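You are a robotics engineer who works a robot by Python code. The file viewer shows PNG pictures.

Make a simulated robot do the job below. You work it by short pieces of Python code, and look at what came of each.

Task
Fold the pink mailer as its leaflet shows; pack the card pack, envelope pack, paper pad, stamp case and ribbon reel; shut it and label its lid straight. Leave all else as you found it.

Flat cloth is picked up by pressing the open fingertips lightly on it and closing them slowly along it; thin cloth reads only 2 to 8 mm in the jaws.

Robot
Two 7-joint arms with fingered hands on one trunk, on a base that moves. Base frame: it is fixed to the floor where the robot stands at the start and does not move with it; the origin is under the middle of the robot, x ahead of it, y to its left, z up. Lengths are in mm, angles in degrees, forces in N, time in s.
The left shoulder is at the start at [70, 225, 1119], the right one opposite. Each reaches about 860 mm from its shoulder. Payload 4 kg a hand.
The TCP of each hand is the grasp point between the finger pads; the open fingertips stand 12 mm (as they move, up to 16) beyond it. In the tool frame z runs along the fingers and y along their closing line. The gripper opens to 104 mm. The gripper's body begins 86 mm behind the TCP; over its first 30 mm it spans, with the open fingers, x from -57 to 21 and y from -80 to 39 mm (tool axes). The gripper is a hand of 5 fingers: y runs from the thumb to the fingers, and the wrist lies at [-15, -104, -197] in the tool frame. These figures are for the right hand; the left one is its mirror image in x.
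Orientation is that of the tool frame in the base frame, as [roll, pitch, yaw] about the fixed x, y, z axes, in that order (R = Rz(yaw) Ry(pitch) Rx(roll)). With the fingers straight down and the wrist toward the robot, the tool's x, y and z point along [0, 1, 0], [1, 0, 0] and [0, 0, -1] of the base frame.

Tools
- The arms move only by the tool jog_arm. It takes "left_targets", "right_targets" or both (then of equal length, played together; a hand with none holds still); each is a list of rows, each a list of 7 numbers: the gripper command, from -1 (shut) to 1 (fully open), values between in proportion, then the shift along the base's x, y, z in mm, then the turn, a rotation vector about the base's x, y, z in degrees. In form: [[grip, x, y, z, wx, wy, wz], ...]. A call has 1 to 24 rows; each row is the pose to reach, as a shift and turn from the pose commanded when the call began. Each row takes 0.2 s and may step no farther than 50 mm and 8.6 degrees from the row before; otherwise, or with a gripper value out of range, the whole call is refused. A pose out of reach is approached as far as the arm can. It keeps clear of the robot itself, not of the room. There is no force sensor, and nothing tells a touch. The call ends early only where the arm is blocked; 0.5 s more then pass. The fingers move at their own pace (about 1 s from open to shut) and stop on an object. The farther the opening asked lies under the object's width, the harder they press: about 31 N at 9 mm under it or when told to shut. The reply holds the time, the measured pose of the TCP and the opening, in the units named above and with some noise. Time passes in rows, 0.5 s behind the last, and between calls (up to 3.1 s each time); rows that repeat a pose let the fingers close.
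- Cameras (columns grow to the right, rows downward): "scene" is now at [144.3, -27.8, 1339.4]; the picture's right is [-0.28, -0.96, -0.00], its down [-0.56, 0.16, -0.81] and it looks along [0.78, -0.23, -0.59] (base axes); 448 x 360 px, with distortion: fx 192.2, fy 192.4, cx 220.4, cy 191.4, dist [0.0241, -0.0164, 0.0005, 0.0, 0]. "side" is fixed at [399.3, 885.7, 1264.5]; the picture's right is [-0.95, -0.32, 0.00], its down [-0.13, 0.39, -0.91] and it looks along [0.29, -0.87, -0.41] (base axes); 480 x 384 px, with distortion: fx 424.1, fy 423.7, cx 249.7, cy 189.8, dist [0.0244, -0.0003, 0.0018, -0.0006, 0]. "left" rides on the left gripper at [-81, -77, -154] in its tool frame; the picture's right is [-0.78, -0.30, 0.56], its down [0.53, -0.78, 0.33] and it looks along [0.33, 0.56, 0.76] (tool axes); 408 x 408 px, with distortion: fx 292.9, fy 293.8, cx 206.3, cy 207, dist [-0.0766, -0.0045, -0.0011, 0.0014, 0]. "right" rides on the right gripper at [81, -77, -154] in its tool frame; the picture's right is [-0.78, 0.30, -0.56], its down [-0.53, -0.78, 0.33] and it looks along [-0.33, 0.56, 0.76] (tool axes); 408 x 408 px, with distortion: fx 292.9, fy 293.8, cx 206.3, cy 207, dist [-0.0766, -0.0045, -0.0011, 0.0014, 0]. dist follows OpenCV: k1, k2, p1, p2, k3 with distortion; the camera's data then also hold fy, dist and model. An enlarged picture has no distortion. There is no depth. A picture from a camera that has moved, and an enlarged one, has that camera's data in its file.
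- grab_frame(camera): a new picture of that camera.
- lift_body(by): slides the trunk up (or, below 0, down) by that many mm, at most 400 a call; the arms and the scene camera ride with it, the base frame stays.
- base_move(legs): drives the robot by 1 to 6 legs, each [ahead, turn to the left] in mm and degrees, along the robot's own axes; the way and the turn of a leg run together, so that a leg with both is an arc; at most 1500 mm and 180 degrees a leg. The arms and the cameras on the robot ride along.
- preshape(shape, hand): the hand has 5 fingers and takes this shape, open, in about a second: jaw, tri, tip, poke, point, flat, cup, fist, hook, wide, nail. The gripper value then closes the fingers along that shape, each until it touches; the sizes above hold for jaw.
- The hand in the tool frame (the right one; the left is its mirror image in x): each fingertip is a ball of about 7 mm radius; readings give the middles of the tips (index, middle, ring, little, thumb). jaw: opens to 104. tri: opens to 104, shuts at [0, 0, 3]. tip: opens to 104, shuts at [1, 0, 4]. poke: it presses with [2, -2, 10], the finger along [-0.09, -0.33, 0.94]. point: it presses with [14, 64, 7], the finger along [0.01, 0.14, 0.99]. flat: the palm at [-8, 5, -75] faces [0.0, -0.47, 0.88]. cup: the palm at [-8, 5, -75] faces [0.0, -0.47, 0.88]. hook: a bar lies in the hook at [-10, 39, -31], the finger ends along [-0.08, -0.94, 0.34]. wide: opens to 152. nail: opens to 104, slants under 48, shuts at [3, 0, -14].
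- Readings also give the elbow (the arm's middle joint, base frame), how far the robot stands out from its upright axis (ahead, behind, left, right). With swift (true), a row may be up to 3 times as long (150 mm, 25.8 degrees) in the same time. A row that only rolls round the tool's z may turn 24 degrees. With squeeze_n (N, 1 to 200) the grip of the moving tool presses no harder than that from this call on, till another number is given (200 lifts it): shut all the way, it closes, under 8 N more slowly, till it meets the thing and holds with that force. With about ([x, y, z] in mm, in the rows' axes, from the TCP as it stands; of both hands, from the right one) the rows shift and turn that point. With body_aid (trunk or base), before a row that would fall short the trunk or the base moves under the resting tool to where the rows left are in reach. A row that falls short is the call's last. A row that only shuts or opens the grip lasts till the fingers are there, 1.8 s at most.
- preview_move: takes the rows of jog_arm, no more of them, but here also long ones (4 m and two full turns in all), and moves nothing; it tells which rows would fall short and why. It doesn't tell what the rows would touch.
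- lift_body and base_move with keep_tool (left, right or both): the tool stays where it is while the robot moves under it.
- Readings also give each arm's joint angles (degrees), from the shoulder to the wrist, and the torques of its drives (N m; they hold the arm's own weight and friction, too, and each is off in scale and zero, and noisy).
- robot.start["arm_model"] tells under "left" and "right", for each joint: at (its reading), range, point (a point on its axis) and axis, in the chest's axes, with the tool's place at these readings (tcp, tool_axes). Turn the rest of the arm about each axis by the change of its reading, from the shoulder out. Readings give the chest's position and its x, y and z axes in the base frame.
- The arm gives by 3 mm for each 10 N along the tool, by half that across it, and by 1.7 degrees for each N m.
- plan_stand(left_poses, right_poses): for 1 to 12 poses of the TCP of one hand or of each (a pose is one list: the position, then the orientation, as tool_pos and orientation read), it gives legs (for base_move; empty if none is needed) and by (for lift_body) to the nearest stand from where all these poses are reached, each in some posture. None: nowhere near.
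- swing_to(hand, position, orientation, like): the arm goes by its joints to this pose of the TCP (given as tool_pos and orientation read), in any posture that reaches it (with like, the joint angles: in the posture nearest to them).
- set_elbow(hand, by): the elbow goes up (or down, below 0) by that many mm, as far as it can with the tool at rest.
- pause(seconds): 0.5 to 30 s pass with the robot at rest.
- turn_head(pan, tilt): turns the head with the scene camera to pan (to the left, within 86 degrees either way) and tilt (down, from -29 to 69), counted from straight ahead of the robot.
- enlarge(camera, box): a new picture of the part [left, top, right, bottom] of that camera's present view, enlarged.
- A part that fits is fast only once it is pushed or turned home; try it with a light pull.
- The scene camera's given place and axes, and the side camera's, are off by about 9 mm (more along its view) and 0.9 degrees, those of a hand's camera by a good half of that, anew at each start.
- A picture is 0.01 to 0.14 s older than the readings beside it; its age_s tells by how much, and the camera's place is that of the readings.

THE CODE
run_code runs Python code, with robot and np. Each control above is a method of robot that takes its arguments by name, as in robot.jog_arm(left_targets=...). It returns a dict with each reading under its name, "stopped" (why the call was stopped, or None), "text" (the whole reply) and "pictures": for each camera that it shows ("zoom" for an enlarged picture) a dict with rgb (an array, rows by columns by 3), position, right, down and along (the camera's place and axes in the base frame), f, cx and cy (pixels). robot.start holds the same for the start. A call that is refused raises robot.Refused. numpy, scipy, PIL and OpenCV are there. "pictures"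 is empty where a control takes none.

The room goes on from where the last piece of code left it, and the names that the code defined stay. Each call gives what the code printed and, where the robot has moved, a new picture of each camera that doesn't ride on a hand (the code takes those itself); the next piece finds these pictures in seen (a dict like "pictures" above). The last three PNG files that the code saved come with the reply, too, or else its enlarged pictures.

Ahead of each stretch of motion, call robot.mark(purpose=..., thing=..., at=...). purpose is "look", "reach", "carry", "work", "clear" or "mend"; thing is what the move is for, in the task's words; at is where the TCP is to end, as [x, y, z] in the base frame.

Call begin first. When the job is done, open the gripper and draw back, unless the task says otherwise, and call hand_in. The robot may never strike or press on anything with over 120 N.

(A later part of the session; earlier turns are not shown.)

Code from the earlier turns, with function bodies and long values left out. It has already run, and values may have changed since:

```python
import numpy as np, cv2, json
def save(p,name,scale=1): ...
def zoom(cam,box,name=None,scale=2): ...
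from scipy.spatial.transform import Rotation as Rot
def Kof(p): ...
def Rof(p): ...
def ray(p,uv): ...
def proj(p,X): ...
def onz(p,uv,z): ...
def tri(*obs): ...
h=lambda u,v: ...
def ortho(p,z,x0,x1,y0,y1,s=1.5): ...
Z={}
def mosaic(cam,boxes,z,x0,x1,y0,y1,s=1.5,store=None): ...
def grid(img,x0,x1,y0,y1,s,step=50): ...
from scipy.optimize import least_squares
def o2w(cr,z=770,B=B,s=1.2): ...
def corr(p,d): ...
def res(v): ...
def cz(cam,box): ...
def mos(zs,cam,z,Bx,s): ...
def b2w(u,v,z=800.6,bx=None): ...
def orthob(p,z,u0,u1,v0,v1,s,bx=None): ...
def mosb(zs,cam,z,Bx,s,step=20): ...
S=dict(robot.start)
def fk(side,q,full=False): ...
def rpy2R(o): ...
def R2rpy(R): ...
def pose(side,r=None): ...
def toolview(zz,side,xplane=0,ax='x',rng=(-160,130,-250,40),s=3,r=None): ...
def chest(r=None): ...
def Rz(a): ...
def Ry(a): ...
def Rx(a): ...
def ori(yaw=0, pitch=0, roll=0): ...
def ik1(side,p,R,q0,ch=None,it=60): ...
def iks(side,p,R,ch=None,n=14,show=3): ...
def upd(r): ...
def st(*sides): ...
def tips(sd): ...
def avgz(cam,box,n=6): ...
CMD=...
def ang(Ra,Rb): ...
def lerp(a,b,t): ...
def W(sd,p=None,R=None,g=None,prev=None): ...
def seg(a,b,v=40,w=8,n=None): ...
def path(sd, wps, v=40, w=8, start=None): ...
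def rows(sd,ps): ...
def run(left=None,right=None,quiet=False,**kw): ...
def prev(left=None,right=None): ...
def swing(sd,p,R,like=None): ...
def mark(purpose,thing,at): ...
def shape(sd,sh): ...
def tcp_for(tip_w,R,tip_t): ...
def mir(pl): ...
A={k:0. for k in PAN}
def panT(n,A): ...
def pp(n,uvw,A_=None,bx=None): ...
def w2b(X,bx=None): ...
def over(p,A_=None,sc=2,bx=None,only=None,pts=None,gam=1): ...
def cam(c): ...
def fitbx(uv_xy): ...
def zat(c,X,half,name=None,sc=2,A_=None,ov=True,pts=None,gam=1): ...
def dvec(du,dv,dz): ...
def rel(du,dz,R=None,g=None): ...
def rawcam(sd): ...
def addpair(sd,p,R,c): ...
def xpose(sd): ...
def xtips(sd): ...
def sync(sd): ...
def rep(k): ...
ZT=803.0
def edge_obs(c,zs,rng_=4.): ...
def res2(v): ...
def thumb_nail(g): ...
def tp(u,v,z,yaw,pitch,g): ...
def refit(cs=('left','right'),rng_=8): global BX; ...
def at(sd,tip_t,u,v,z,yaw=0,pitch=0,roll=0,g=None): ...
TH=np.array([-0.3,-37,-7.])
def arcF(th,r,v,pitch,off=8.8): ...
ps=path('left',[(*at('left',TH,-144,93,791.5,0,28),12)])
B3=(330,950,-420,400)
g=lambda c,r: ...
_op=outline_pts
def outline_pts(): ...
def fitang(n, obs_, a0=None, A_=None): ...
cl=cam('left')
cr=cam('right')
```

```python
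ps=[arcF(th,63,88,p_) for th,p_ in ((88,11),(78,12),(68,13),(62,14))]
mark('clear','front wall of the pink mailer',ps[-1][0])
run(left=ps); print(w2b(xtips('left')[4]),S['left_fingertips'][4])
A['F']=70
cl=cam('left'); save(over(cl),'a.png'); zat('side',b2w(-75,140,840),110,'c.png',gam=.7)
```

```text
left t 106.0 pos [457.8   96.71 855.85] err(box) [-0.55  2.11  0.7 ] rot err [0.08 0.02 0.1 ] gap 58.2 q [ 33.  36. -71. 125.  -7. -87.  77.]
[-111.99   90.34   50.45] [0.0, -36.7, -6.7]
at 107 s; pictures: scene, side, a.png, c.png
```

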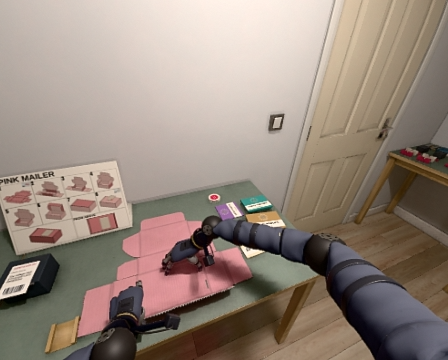

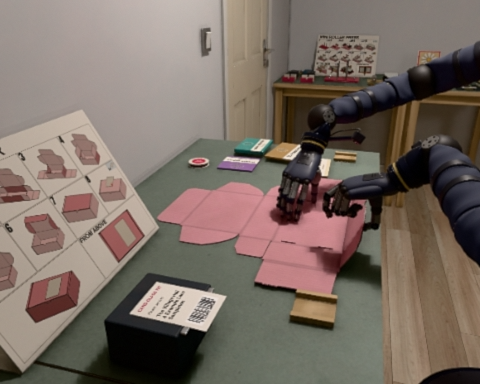

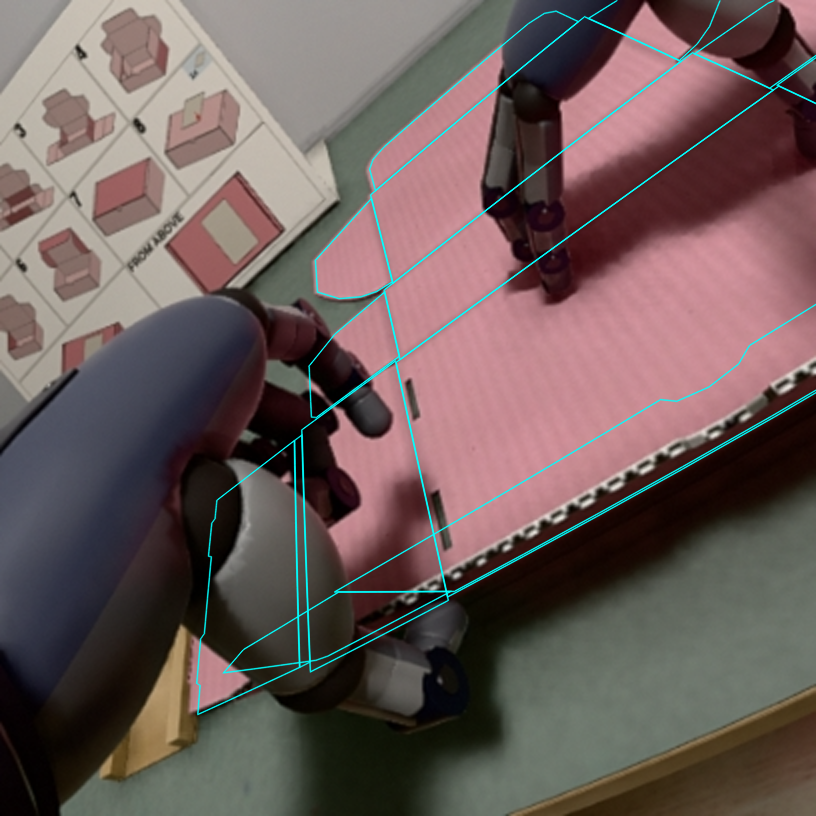

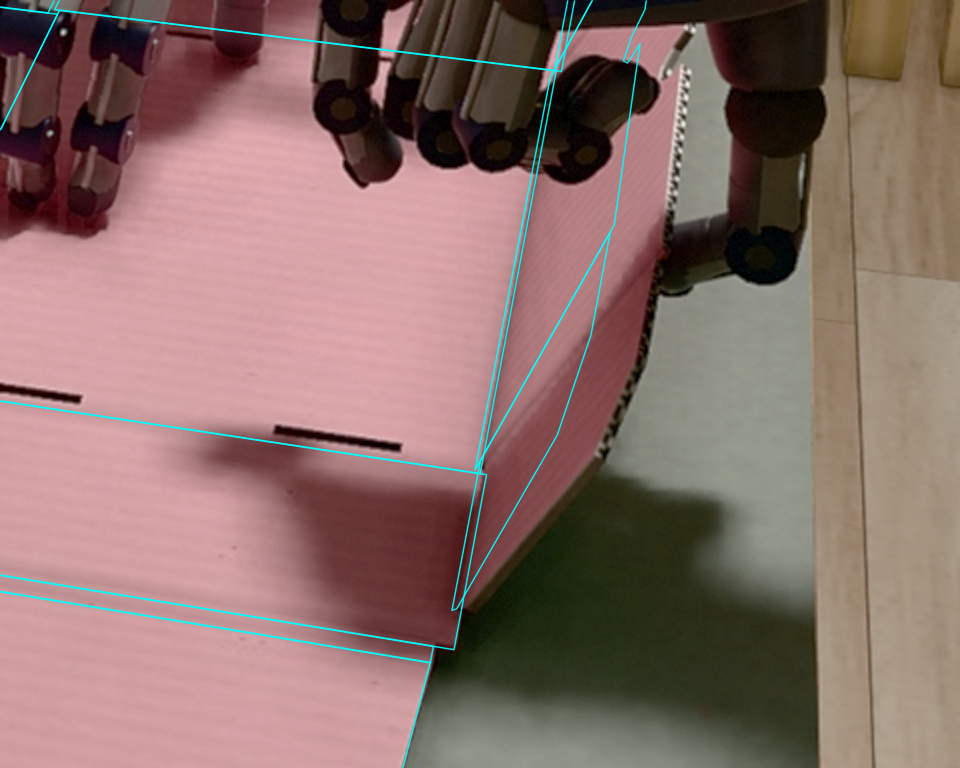

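```python
ps=[arcF(th,63,80,p_) for th,p_ in ((52,16),(42,19),(34,21))]
run(left=ps); print(w2b(xtips('left')[4]),S['left_fingertips'][4])
A['F']=45
cl=cam('left'); save(over(cl),'a.png'); zat('side',b2w(-75,140,840),110,'c.png',gam=.7)
```

```text
left t 110.3 pos [438.22  88.28 836.75] err(box) [-0.07  2.39  0.59] rot err [-0.25 -0.11  0.07] gap 57.9 q [ 27.  36. -76. 124. -23. -86.  82.]
[-131.46   82.73   26.77] [0.2, -36.7, -6.7]
at 112 s; pictures: scene, side, a.png, c.png
```

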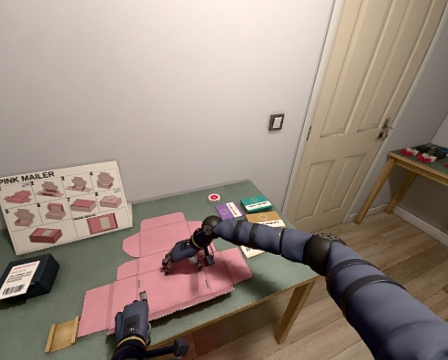

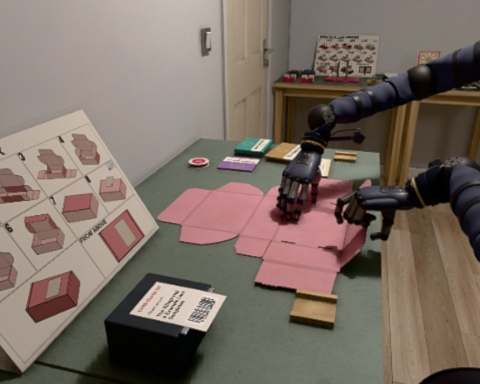

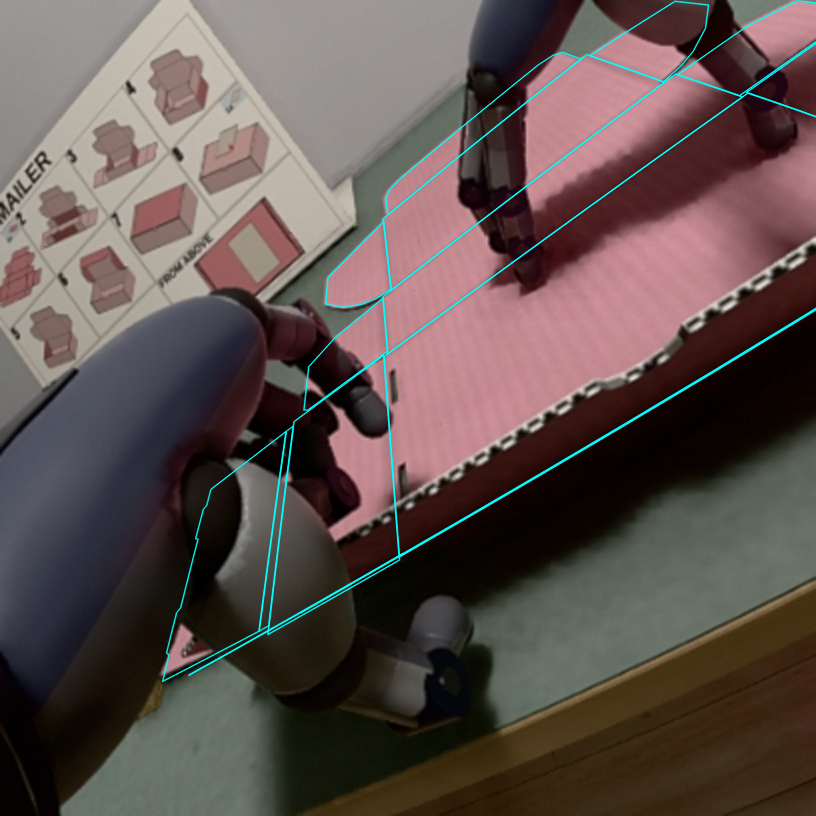

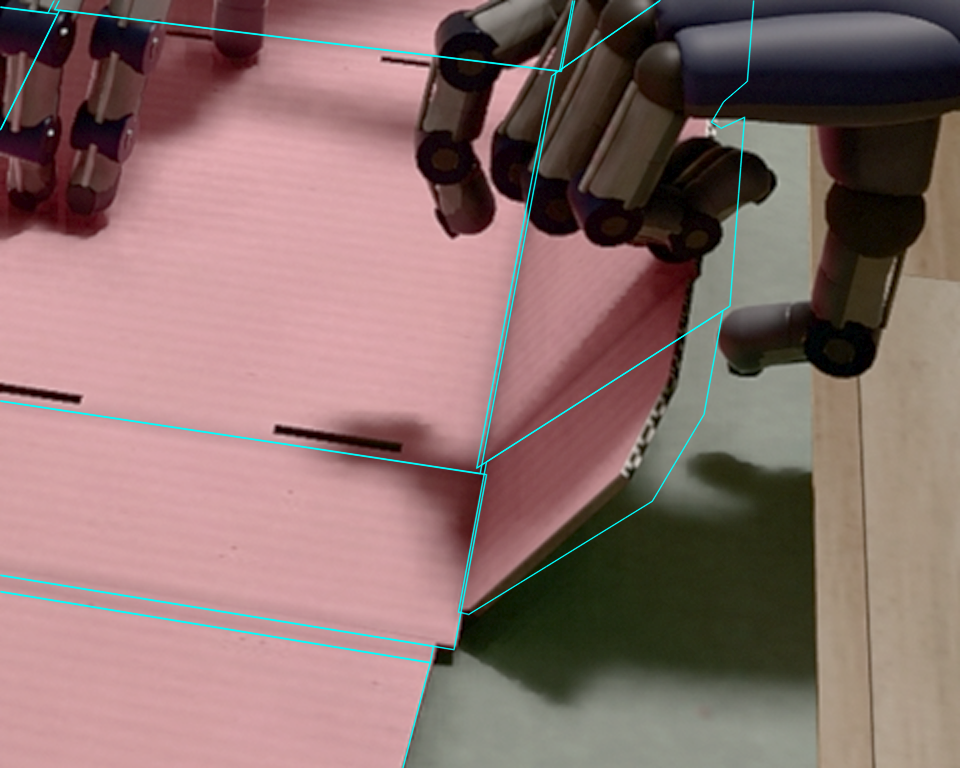

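```python
A['F']=55
ps=[arcF(42,65,66,19),arcF(52,68,54,18)]+[arcF(th,np.interp(th,[60,80,130],[69,69,58]),50,np.interp(th,[50,130],[18,6])) for th in (63,74,84,93,101,108,114)]
pr=path('right',[(CMD['right'][0]+[0,0,-6],None,None,3)])
mark('work','front wall of the pink mailer',ps[-1][0])
run(left=ps,right=pr); print(w2b(xtips('left')[4]),S['left_fingertips'][4])
A['F']=112
cl=cam('left'); save(over(cl),'a.png'); zat('side',b2w(-75,140,840),110,'c.png',gam=.7)
```

```text
left t 114.1 pos [511.57  58.66 860.79] err(box) [-2.54  0.16  1.03] rot err [-0.07  0.18 -0.12] gap 58.5 q [ 39.  27. -66. 112.   5. -87.  70.]
right t 114.1 pos [570.71 -33.37 812.72] err(box) [ 3.44  1.7  11.22] rot err [ 0.42 -0.94  0.13] gap 91.4 q [ 61.  25. -81.  71.  92. -47. -45.]
[-59.63  50.8   59.28] [0.2, -36.7, -6.7]
at 115 s; pictures: scene, side, a.png, c.png
```

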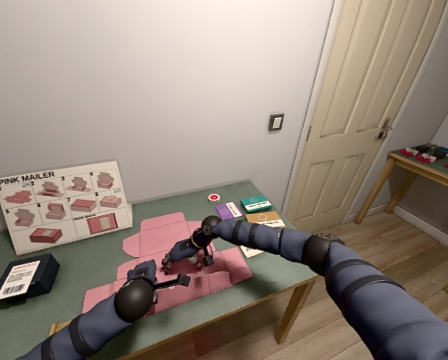

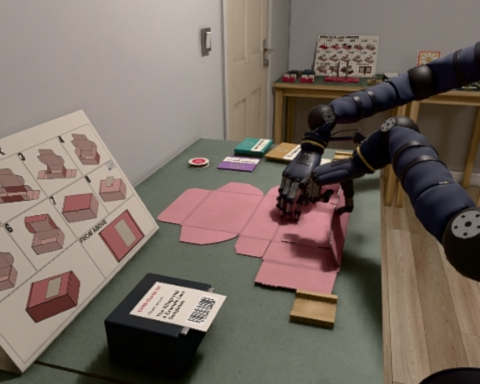

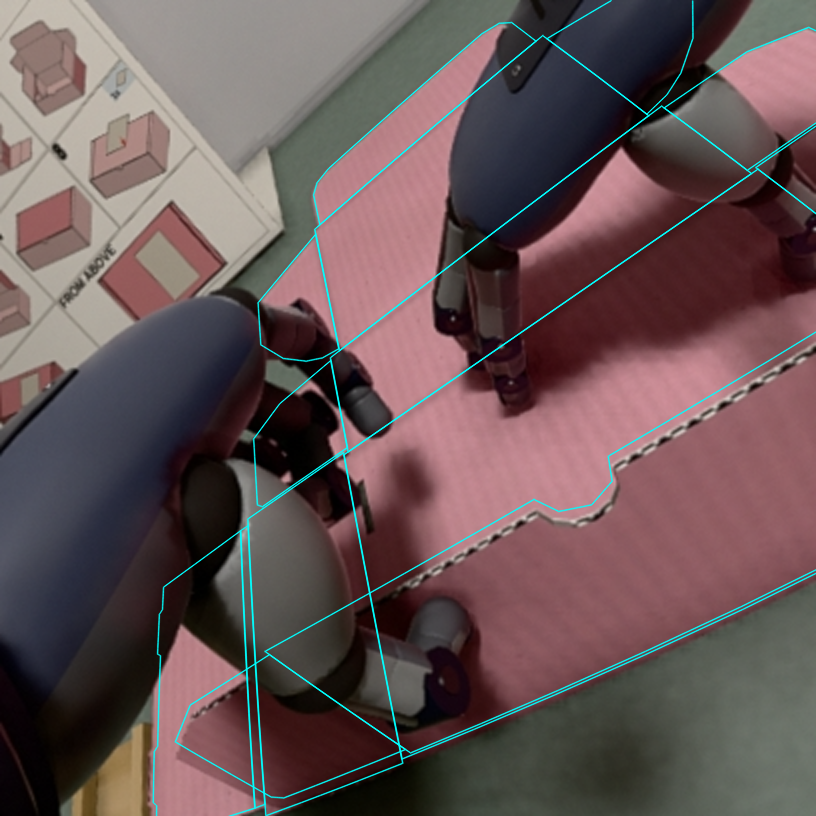

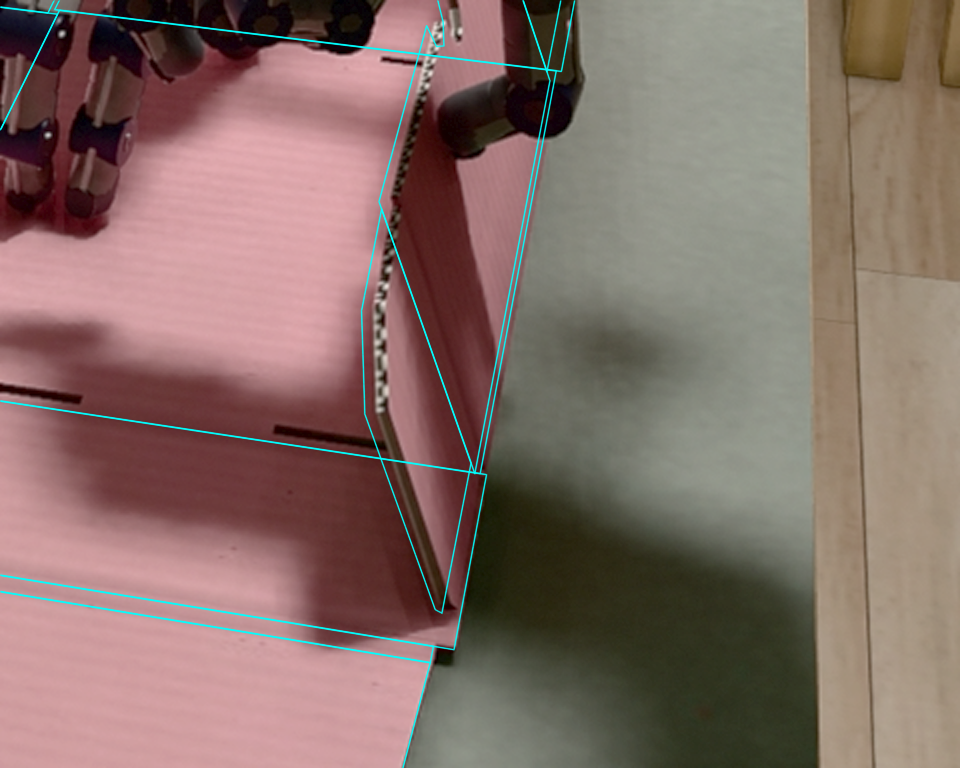

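```python
ps=[arcF(th,np.interp(th,[60,80,130],[69,69,60]),50,np.interp(th,[50,130],[18,6])) for th in (121,128,134,139,140)]
mark('work','front wall of the pink mailer',ps[-1][0])
run(left=ps); print(w2b(xtips('left')[4]),S['left_fingertips'][4])
A['F']=137
zat('side',b2w(-75,140,840),110,'a.png',gam=.7)
ps=[arcF(th,62,50,np.interp(th,[50,130],[18,6])) for th in (130,116,102,88,76)]
mark('clear','front wall of the pink mailer',ps[-1][0])
run(left=ps); A['F']=90
cl=cam('left'); save(over(cl),'b.png'); zat('side',b2w(-75,140,840),110,'c.png',gam=.7)
```

```text
left t 116.6 pos [535.8  59.3 847.1] err(box) [-1.53 -0.06  3.39] rot err [ 0.09 -0.1  -0.1 ] gap 58.2 q [ 40.  25. -65. 106.   8. -83.  68.]
[-35.17  50.47  47.06] [0.2, -36.7, -6.7]
left t 119.4 pos [473.52  58.05 862.82] err(box) [-0.03  0.91  1.07] rot err [-0.27  0.03 -0.12] gap 58.5 q [ 35.  29. -70. 120.  -7. -89.  74.]
at 120 s; pictures: scene, side, a.png, b.png, c.png
```

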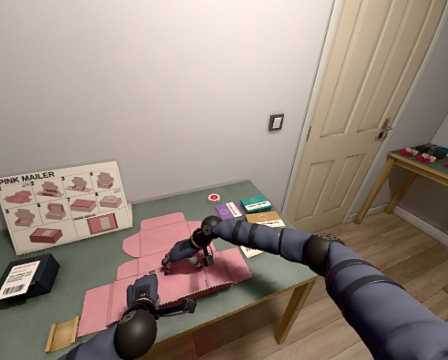

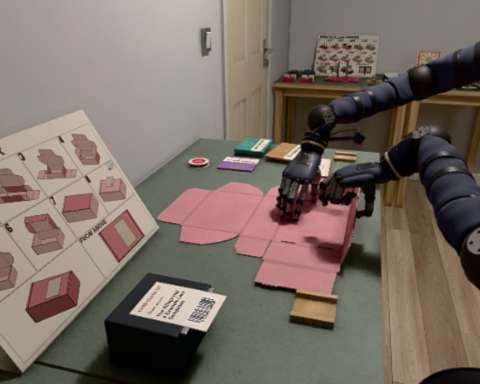

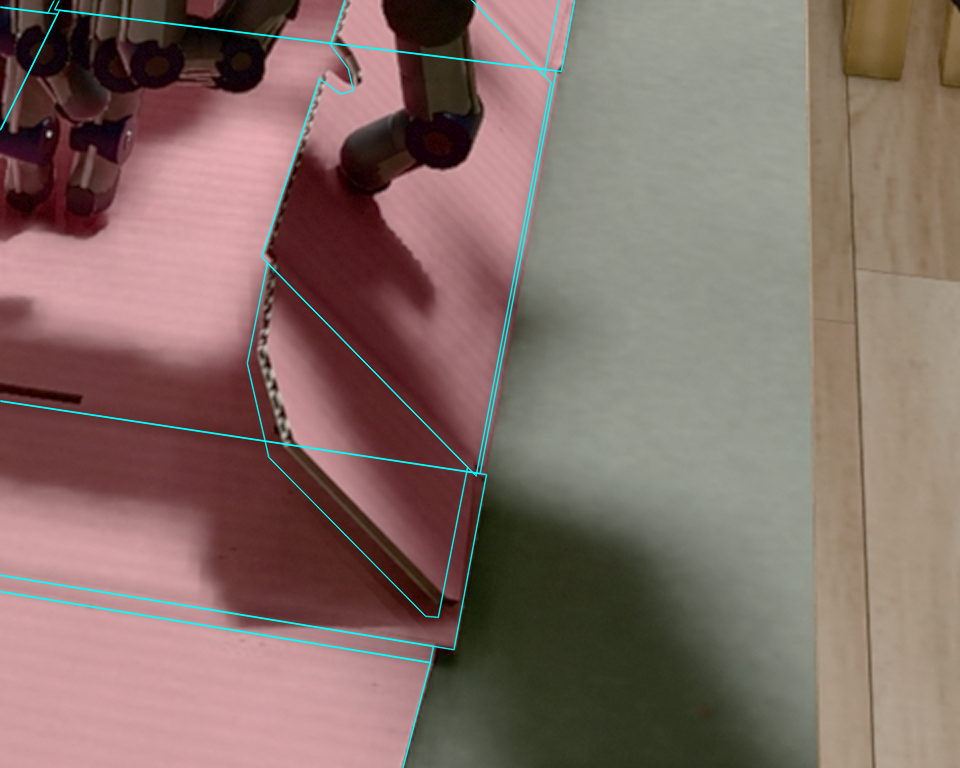

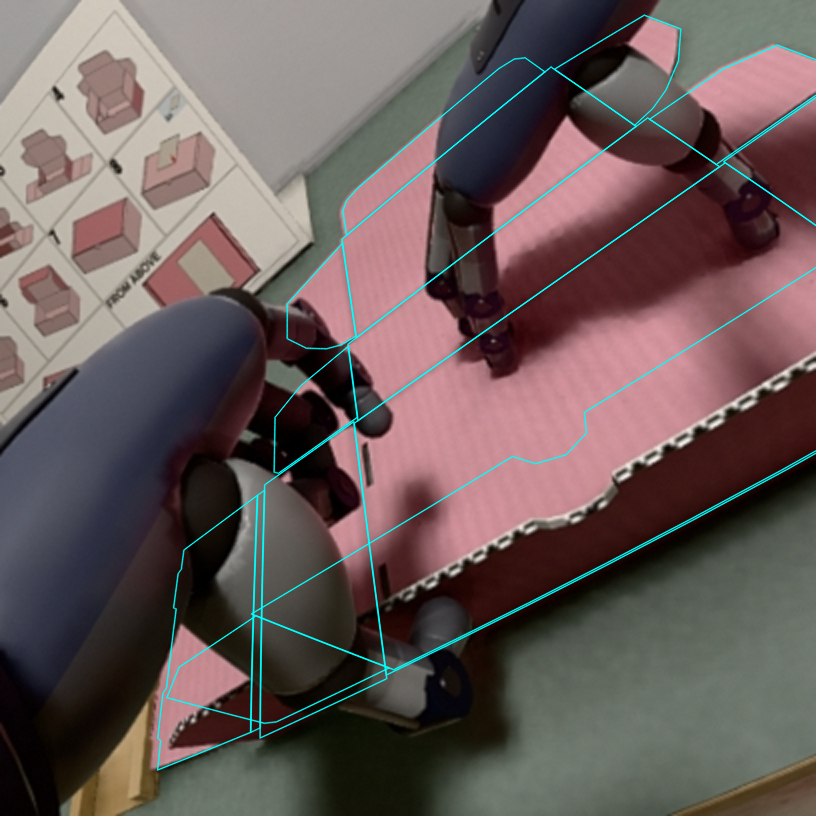

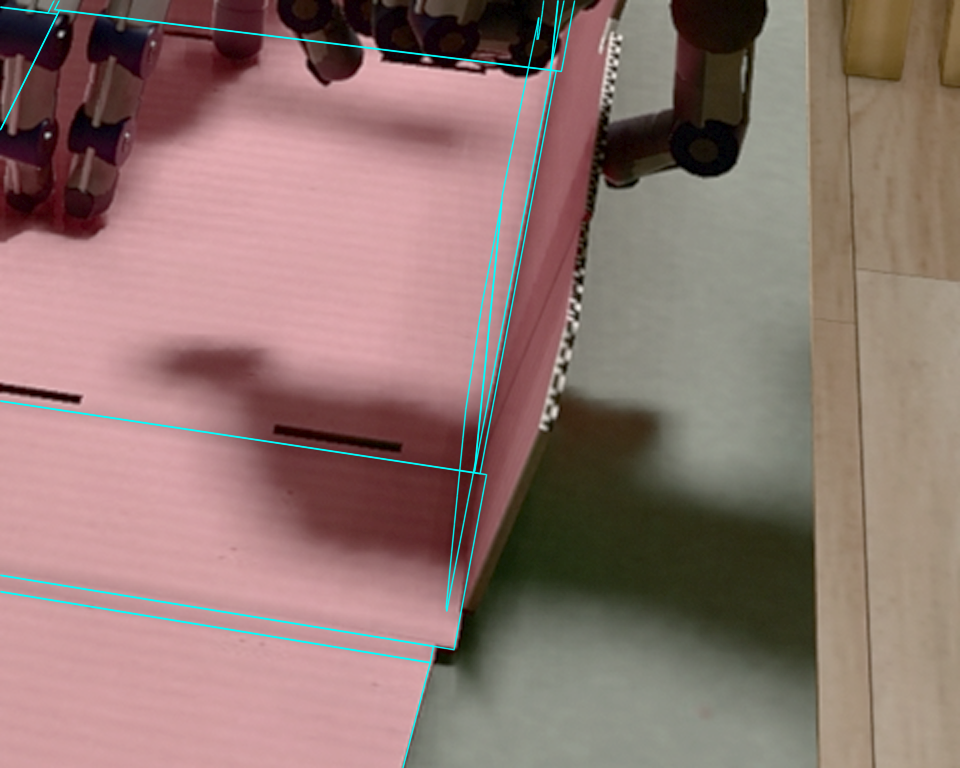

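```python
def angF():
    # fit by the notch corners is manual; here a sweep overlay
    pass
cl=cam('left'); fitang('F',[(cl,h(527,522),'F',(-149.5,11)),(cl,h(616,474),'F',(-149.5,-11))])
ps=[arcF(th,62,50,17) for th in (66,56)]
run(left=ps); A['F']=72
cl=cam('left'); save(over(cl),'b.png'); zat('side',b2w(-75,140,840),110,'c.png',gam=.7)
```

```text
{'F': np.float64(74.9)} res 2.4
left t 123.5 pos [455.85  58.25 853.4 ] err(box) [0.9  1.74 1.29] rot err [-0.26 -0.12 -0.16] gap 58.6 q [ 32.  29. -73. 122. -14. -90.  77.]
at 125 s; pictures: scene, side, b.png, c.png
```

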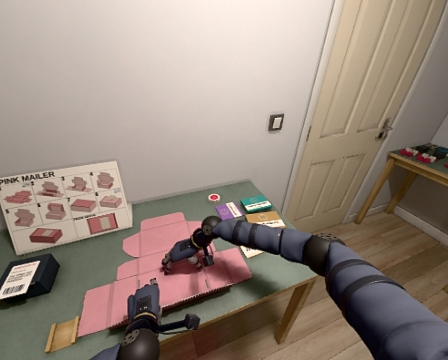

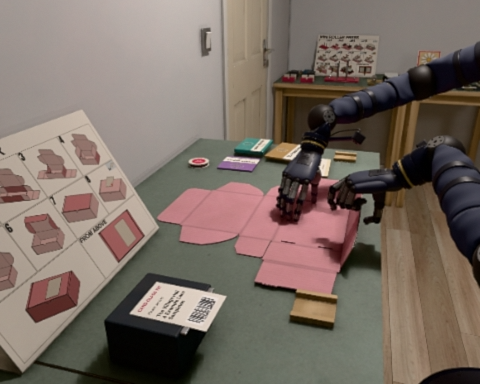

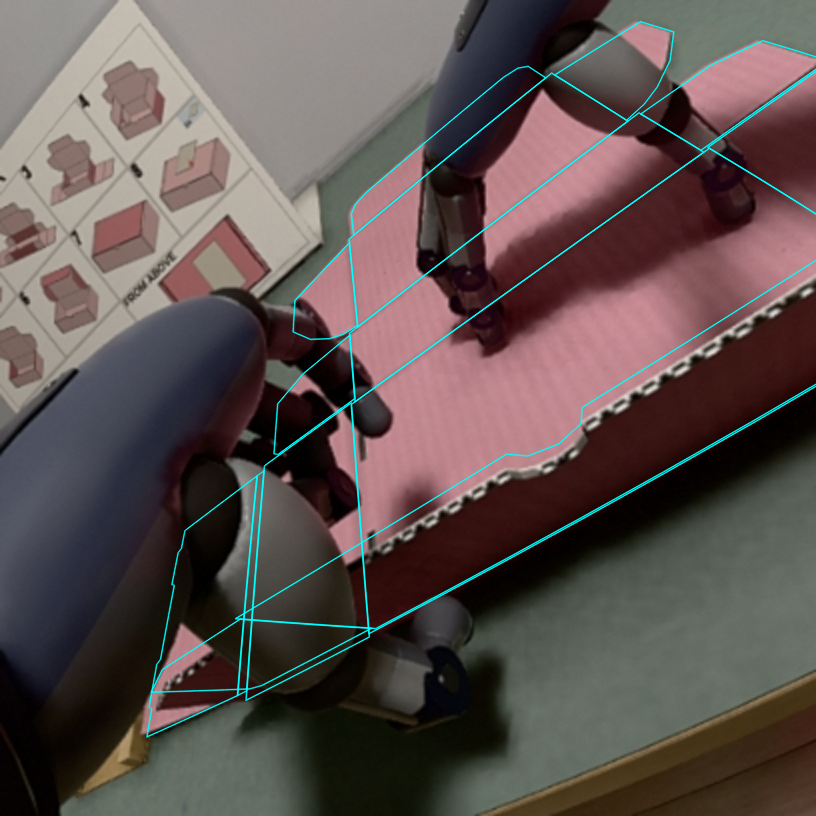

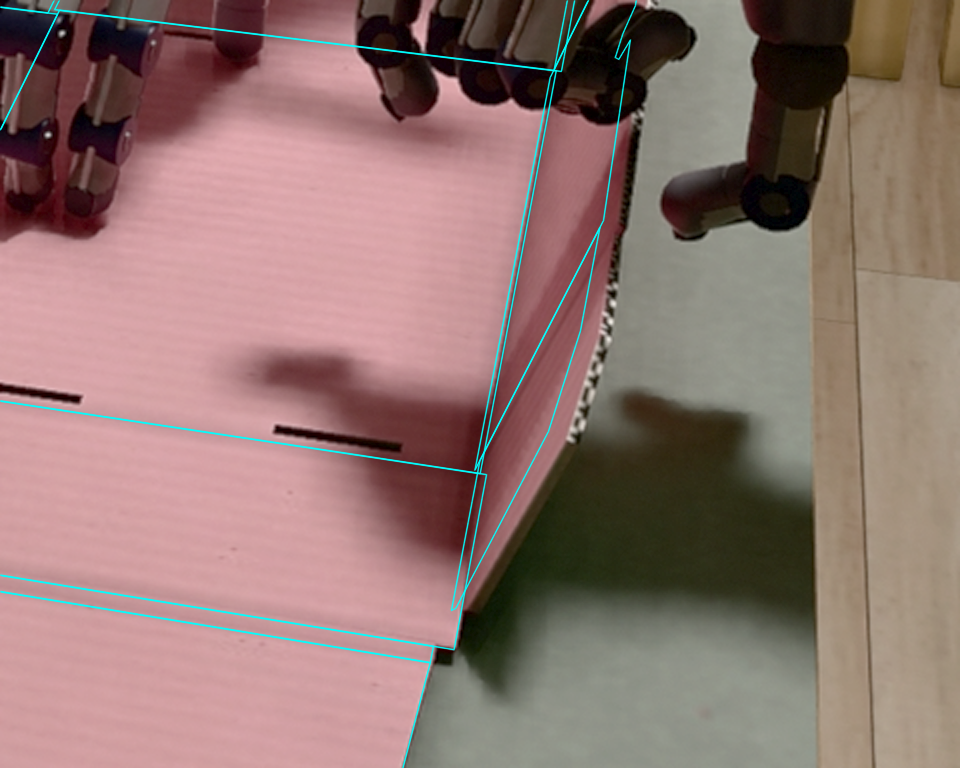

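```python
cl=cam('left'); fitang('F',[(cl,h(507,471),'F',(-149.5,11)),(cl,h(585,424),'F',(-149.5,-11))])
ps=[arcF(th,np.interp(th,[60,80,130],[66,68,60]),50,np.interp(th,[50,130],[18,6])) for th in (66,78,92,106,119,130,137,139)]
mark('work','front wall of the pink mailer',ps[-1][0])
run(left=ps); upd(robot.pause(seconds=10)); rep('left')
ps=[arcF(th,62,50,np.interp(th,[50,130],[18,6])) for th in (130,116,102,88,76,68)]
mark('clear','front wall of the pink mailer',ps[-1][0])
run(left=ps); A['F']=90
cl=cam('left'); save(over(cl),'b.png'); zat('side',b2w(-75,140,840),110,'c.png',gam=.7)
```

```text
{'F': np.float64(69.1)} res 0.7
left t 128.6 pos [535.02  61.3  846.37] err(box) [-1.43  1.97  1.96] rot err [-0.03  0.05  0.08] gap 58.6 q [ 40.  26. -65. 106.   8. -83.  68.]
left t 138.9 pos [534.88  61.17 846.52] err(box) [-1.58  1.84  2.11] rot err [-0.07  0.17 -0.02] gap 58.2 q [ 40.  26. -65. 106.   8. -83.  68.]
left t 140.7 pos [466.5   58.21 859.29] err(box) [0.86 1.32 0.59] rot err [-0.12  0.    0.04] gap 57.9 q [ 34.  29. -71. 121. -10. -90.  76.]
at 142 s; pictures: scene, side, b.png, c.png
```

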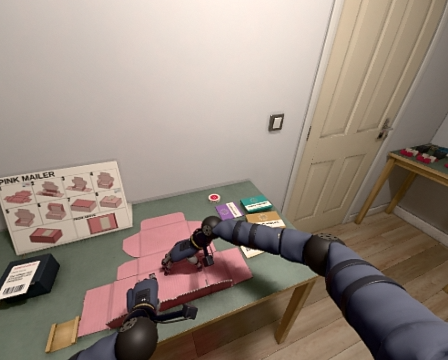

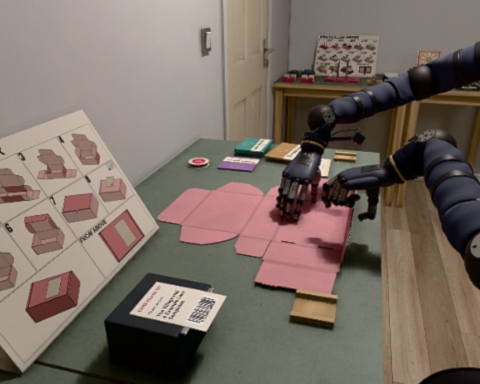

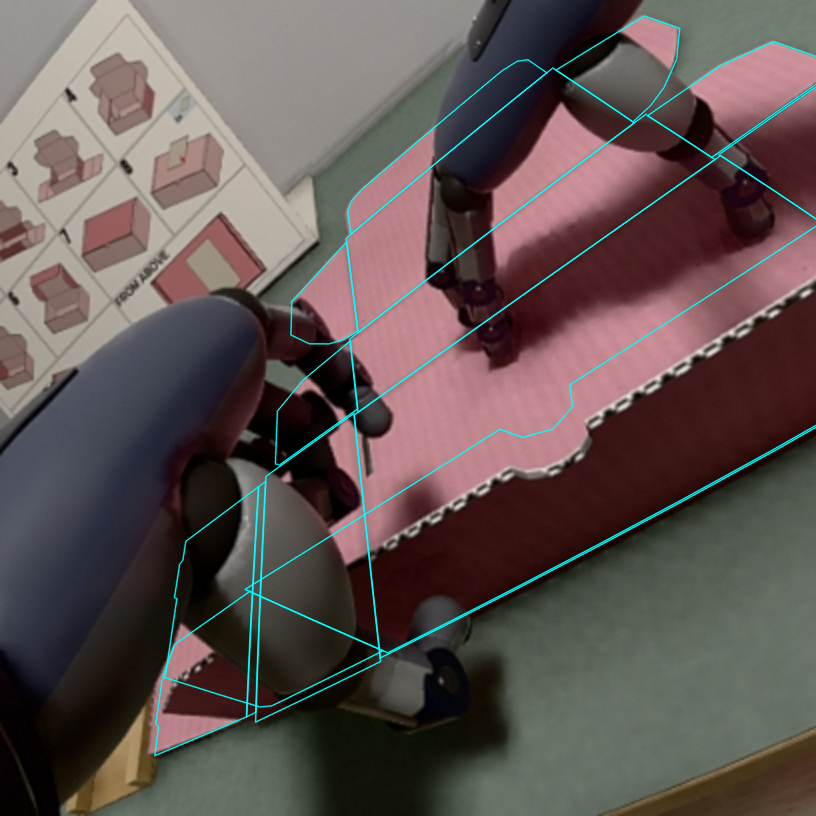

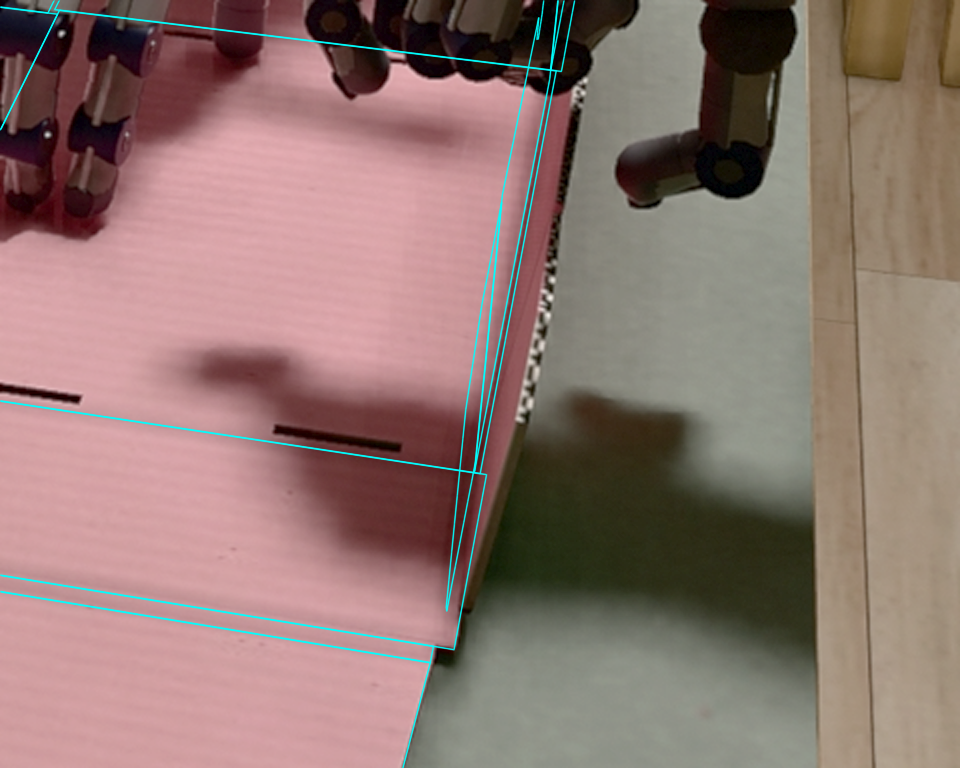

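```python
cl=cam('left'); fitang('F',[(cl,h(511,468),'F',(-149.5,11)),(cl,h(589,420),'F',(-149.5,-11))])
def rotabout(P_,c,axis,deg):
    Rr=Rot.from_rotvec(np.array(axis)/np.linalg.norm(axis)*np.radians(deg)).as_matrix(); return [c+Rr@(P_[0]-c),Rr@P_[1],P_[2]]
tR=CMD['right'][0]+np.array(S['right_fingertips'])@CMD['right'][1].T
ax=tR[1]-tR[4]; ax[2]=0
pr=[]
for d in (3,6,9,12):
    q=rotabout(CMD['right'],tR[1],ax,d); q[0]=q[0]+dvec(7.3*np.radians(d),0,0.1*d); pr.append(q)
print(w2b(pr[-1][0]+pr[-1][1]@np.array([0,-42,-52.])))
ps=[arcF(th,np.interp(th,[60,80,130],[66,68,61]),52,np.interp(th,[50,130],[18,6])) for th in (78,92,106,120,133,145,154,160,161)]
mark('work','front wall of the pink mailer',ps[-1][0])
run(left=ps,right=pr); upd(robot.pause(seconds=4)); A['F']=157
zat('side',b2w(-55,140,830),110,'a.png',gam=.7)
ps=[arcF(th,62,52,np.interp(th,[50,130],[18,6])) for th in (152,138,122,106,92,80)]
mark('clear','front wall of the pink mailer',ps[-1][0])
run(left=ps); A['F']=90
cl=cam('left'); save(over(cl),'b.png'); zat('side',b2w(-75,140,840),110,'c.png',gam=.7)
```

```text
{'F': np.float64(80.1)} res 0.9
[ 31.57 -90.93  49.75]
left t 146.1 pos [545.76  60.95 840.45] err(box) [-6.02 -0.76 13.86] rot err [-0.21  1.43 -0.27] gap 58.1 q [ 41.  24. -64. 101.  10. -81.  66.]
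right t 146.1 pos [570.52 -34.14 813.65] err(box) [1.04 1.17 9.98] rot err [-0.24 -1.42 -0.3 ] gap 91.3 q [ 61.  19. -76.  57. 104. -58. -53.]
left t 152.7 pos [479.12  62.21 862.66] err(box) [ 1.59  2.87 -0.2 ] rot err [-0.07 -0.16 -0.08] gap 57.8 q [ 35.  29. -69. 120.  -6. -89.  74.]
at 154 s; pictures: scene, side, a.png, b.png, c.png
```

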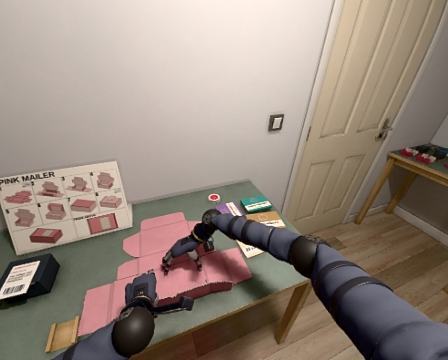

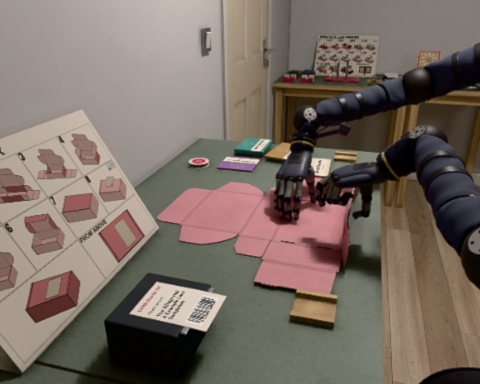

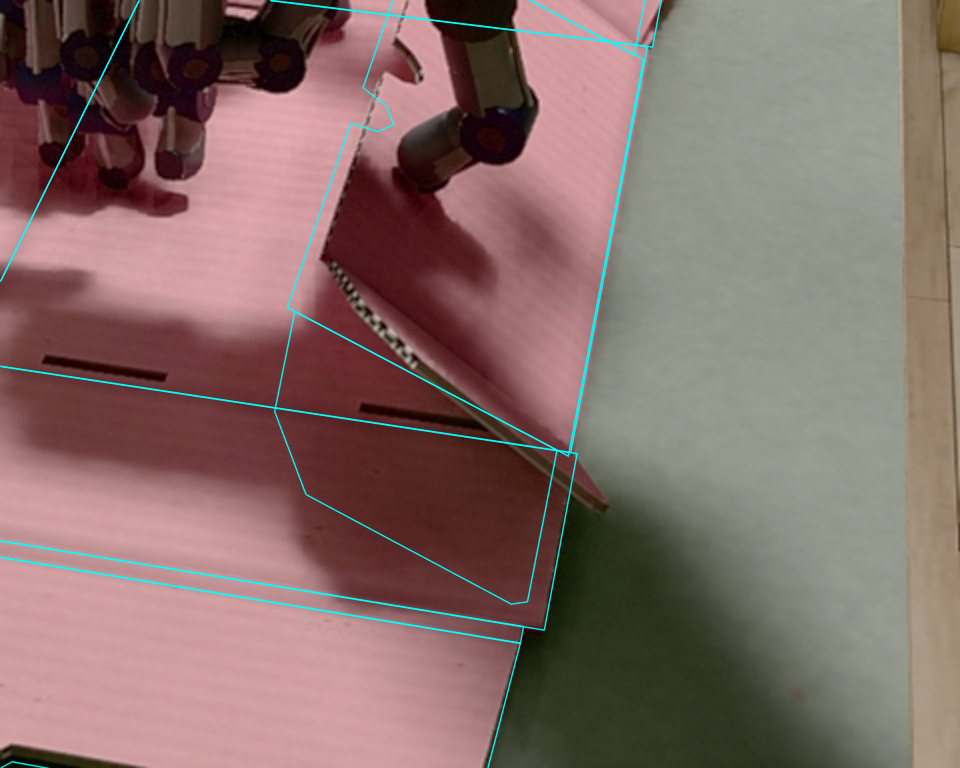

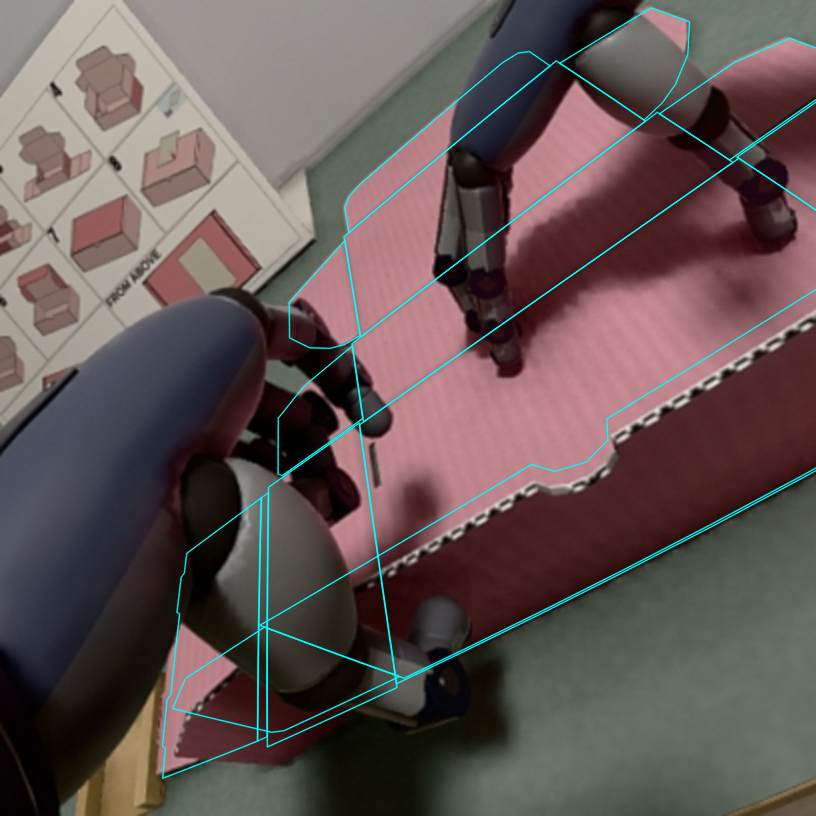

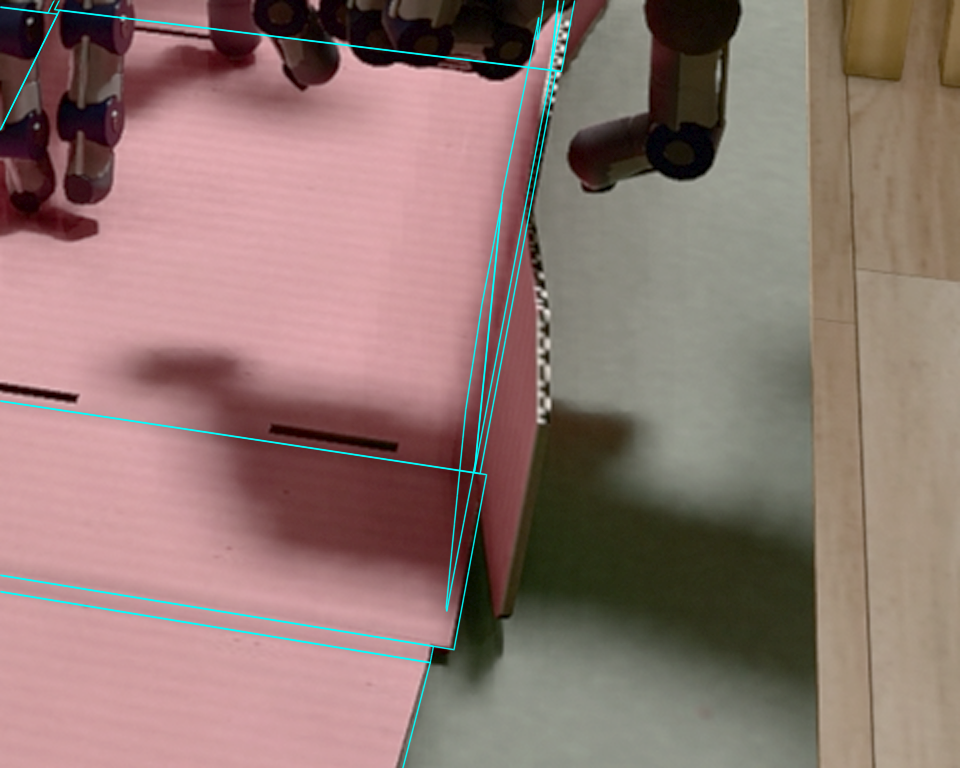

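```python
cl=cam('left'); fitang('F',[(cl,h(536,486),'F',(-149.5,11)),(cl,h(613,438),'F',(-149.5,-11))])
A['F']=85.5; A['eFL']=-10; A['eFR']=-10
mark('look','room between the robot and the table',CMD['right'][0])
upd(robot.turn_head(pan=0,tilt=60))
save(over(cam('scene')),'a.png')
```

```text
{'F': np.float64(84.9)} res 0.6
at 157 s; pictures: scene, side, a.png
```

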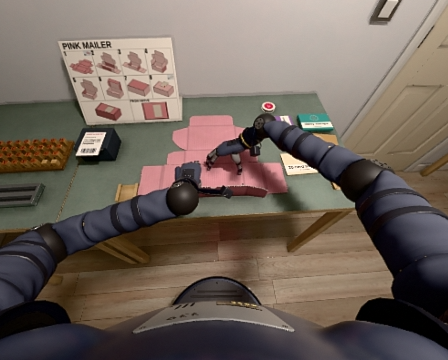

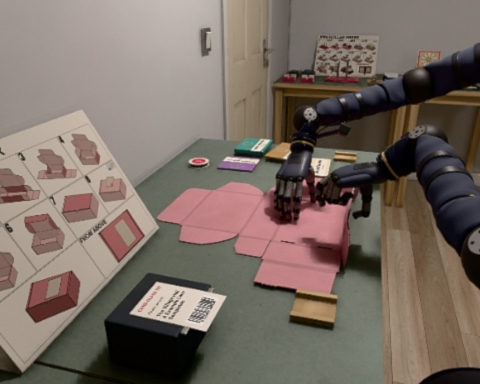

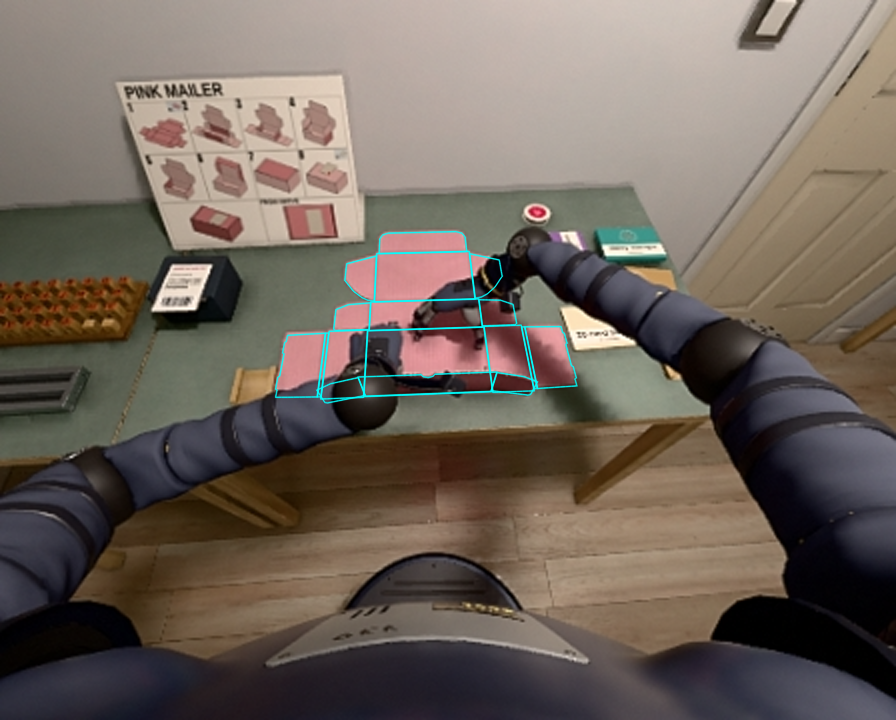

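```python
p=CMD['right'][0]
pr=path('right',[(p+[0,0,25],None,None,25),([600,-150,900],ori(70,10),None,45)])
TH=np.array([-0.3,-37,-7.])
pa=path('left',[(*at('left',TH,-104,45,875,0,10),20)])
mark('reach','back wall of the pink mailer',[600,-150,900])
if prev(left=pa,right=pr): run(left=pa,right=pr)
shape('right','flat'); shape('left','jaw')
print(S['right_fingertips'])
mark('reach','back wall of the pink mailer',[600,-150,900])
r=upd(robot.base_move(legs=[[110,0]],keep_tool='both')); print(r['text'])
sync('left'); sync('right')
zat('scene',CMD['right'][0]+[0,0,50],200,'a.png',ov=False,pts=xtips('right')); save(cam('right'),'b.png',2)
```

```text
every row is in reach
left t 159.8 pos [468.63  52.33 874.72] err(box) [0.77 0.37 0.19] rot err [-0.15 -0.17 -0.08] gap 57.8 q [ 36.  27. -68. 122.  -1. -94.  72.]
right t 159.8 pos [ 601.78 -150.24  897.42] err(box) [ 1.77 -0.31 -2.58] rot err [-0.42 -0.07 -0.02] gap 96.0 q [ 62.  42. -71.  78. 105. -51. -51.]
[[12.1, 95.7, -23.2], [-11.0, 106.1, -19.5], [-33.0, 98.3, -23.8], [-55.1, 75.2, -36.1], [41.6, 56.6, -47.3]]
time_s: 165.1
left_tool_pos: [468.4, 53.2, 874.8]
left_orientation: [169.8, 0.0, 92.0]
left_finger_gap: 96.6
left_shape: jaw
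left_fingertips: [[-6.1, 58.6, 3.0], [11.1, 59.0, 4.0], [27.9, 58.9, 0.5], [42.8, 56.6, -19.2], [0.0, -59.3, 1.4]]
left_joint angles: [27.6, 28.0, -77.4, 136.2, -14.3, -106.2, 76.6]
left_joint torques: [8.61, 0.56, 3.09, 4.69, -0.8, 0.24, -0.2]
left_elbow: [326.7, 357.4, 957.0]
right_tool_pos: [599.8, -150.3, 896.9]
right_orientation: [170.4, 0.2, 159.9]
right_finger_gap: 0.2
right_shape: flat
right_fingertips: [[12.1, 96.8, -24.3], [-11.0, 106.1, -19.5], [-33.0, 98.3, -23.8], [-55.1, 75.2, -36.1], [41.6, 56.6, -47.3]]
right_joint angles: [57.3, 57.0, -74.5, 105.6, 95.1, -41.3, -35.8]
right_joint torques: [12.25, 3.81, 6.77, 1.93, 0.36, 0.85, 0.08]
right_elbow: [345.6, -494.5, 1119.2]
trunk travel left (down, up): [-715.0, 225.0]
robot x, y, heading: [110.8, -0.8, -0.6]
stands out: [576.0, 270.0, 430.0, 565.0]
chest position: [109.3, -1.2, 1219.6]
chest axes: [[1.0, -0.0082, 0.0], [0.0082, 1.0, 0.0001], [0.0, -0.0001, 1.0]]
head pan, tilt: [0.1, 60.1]
at 166 s; pictures: scene, side, a.png, b.png
```

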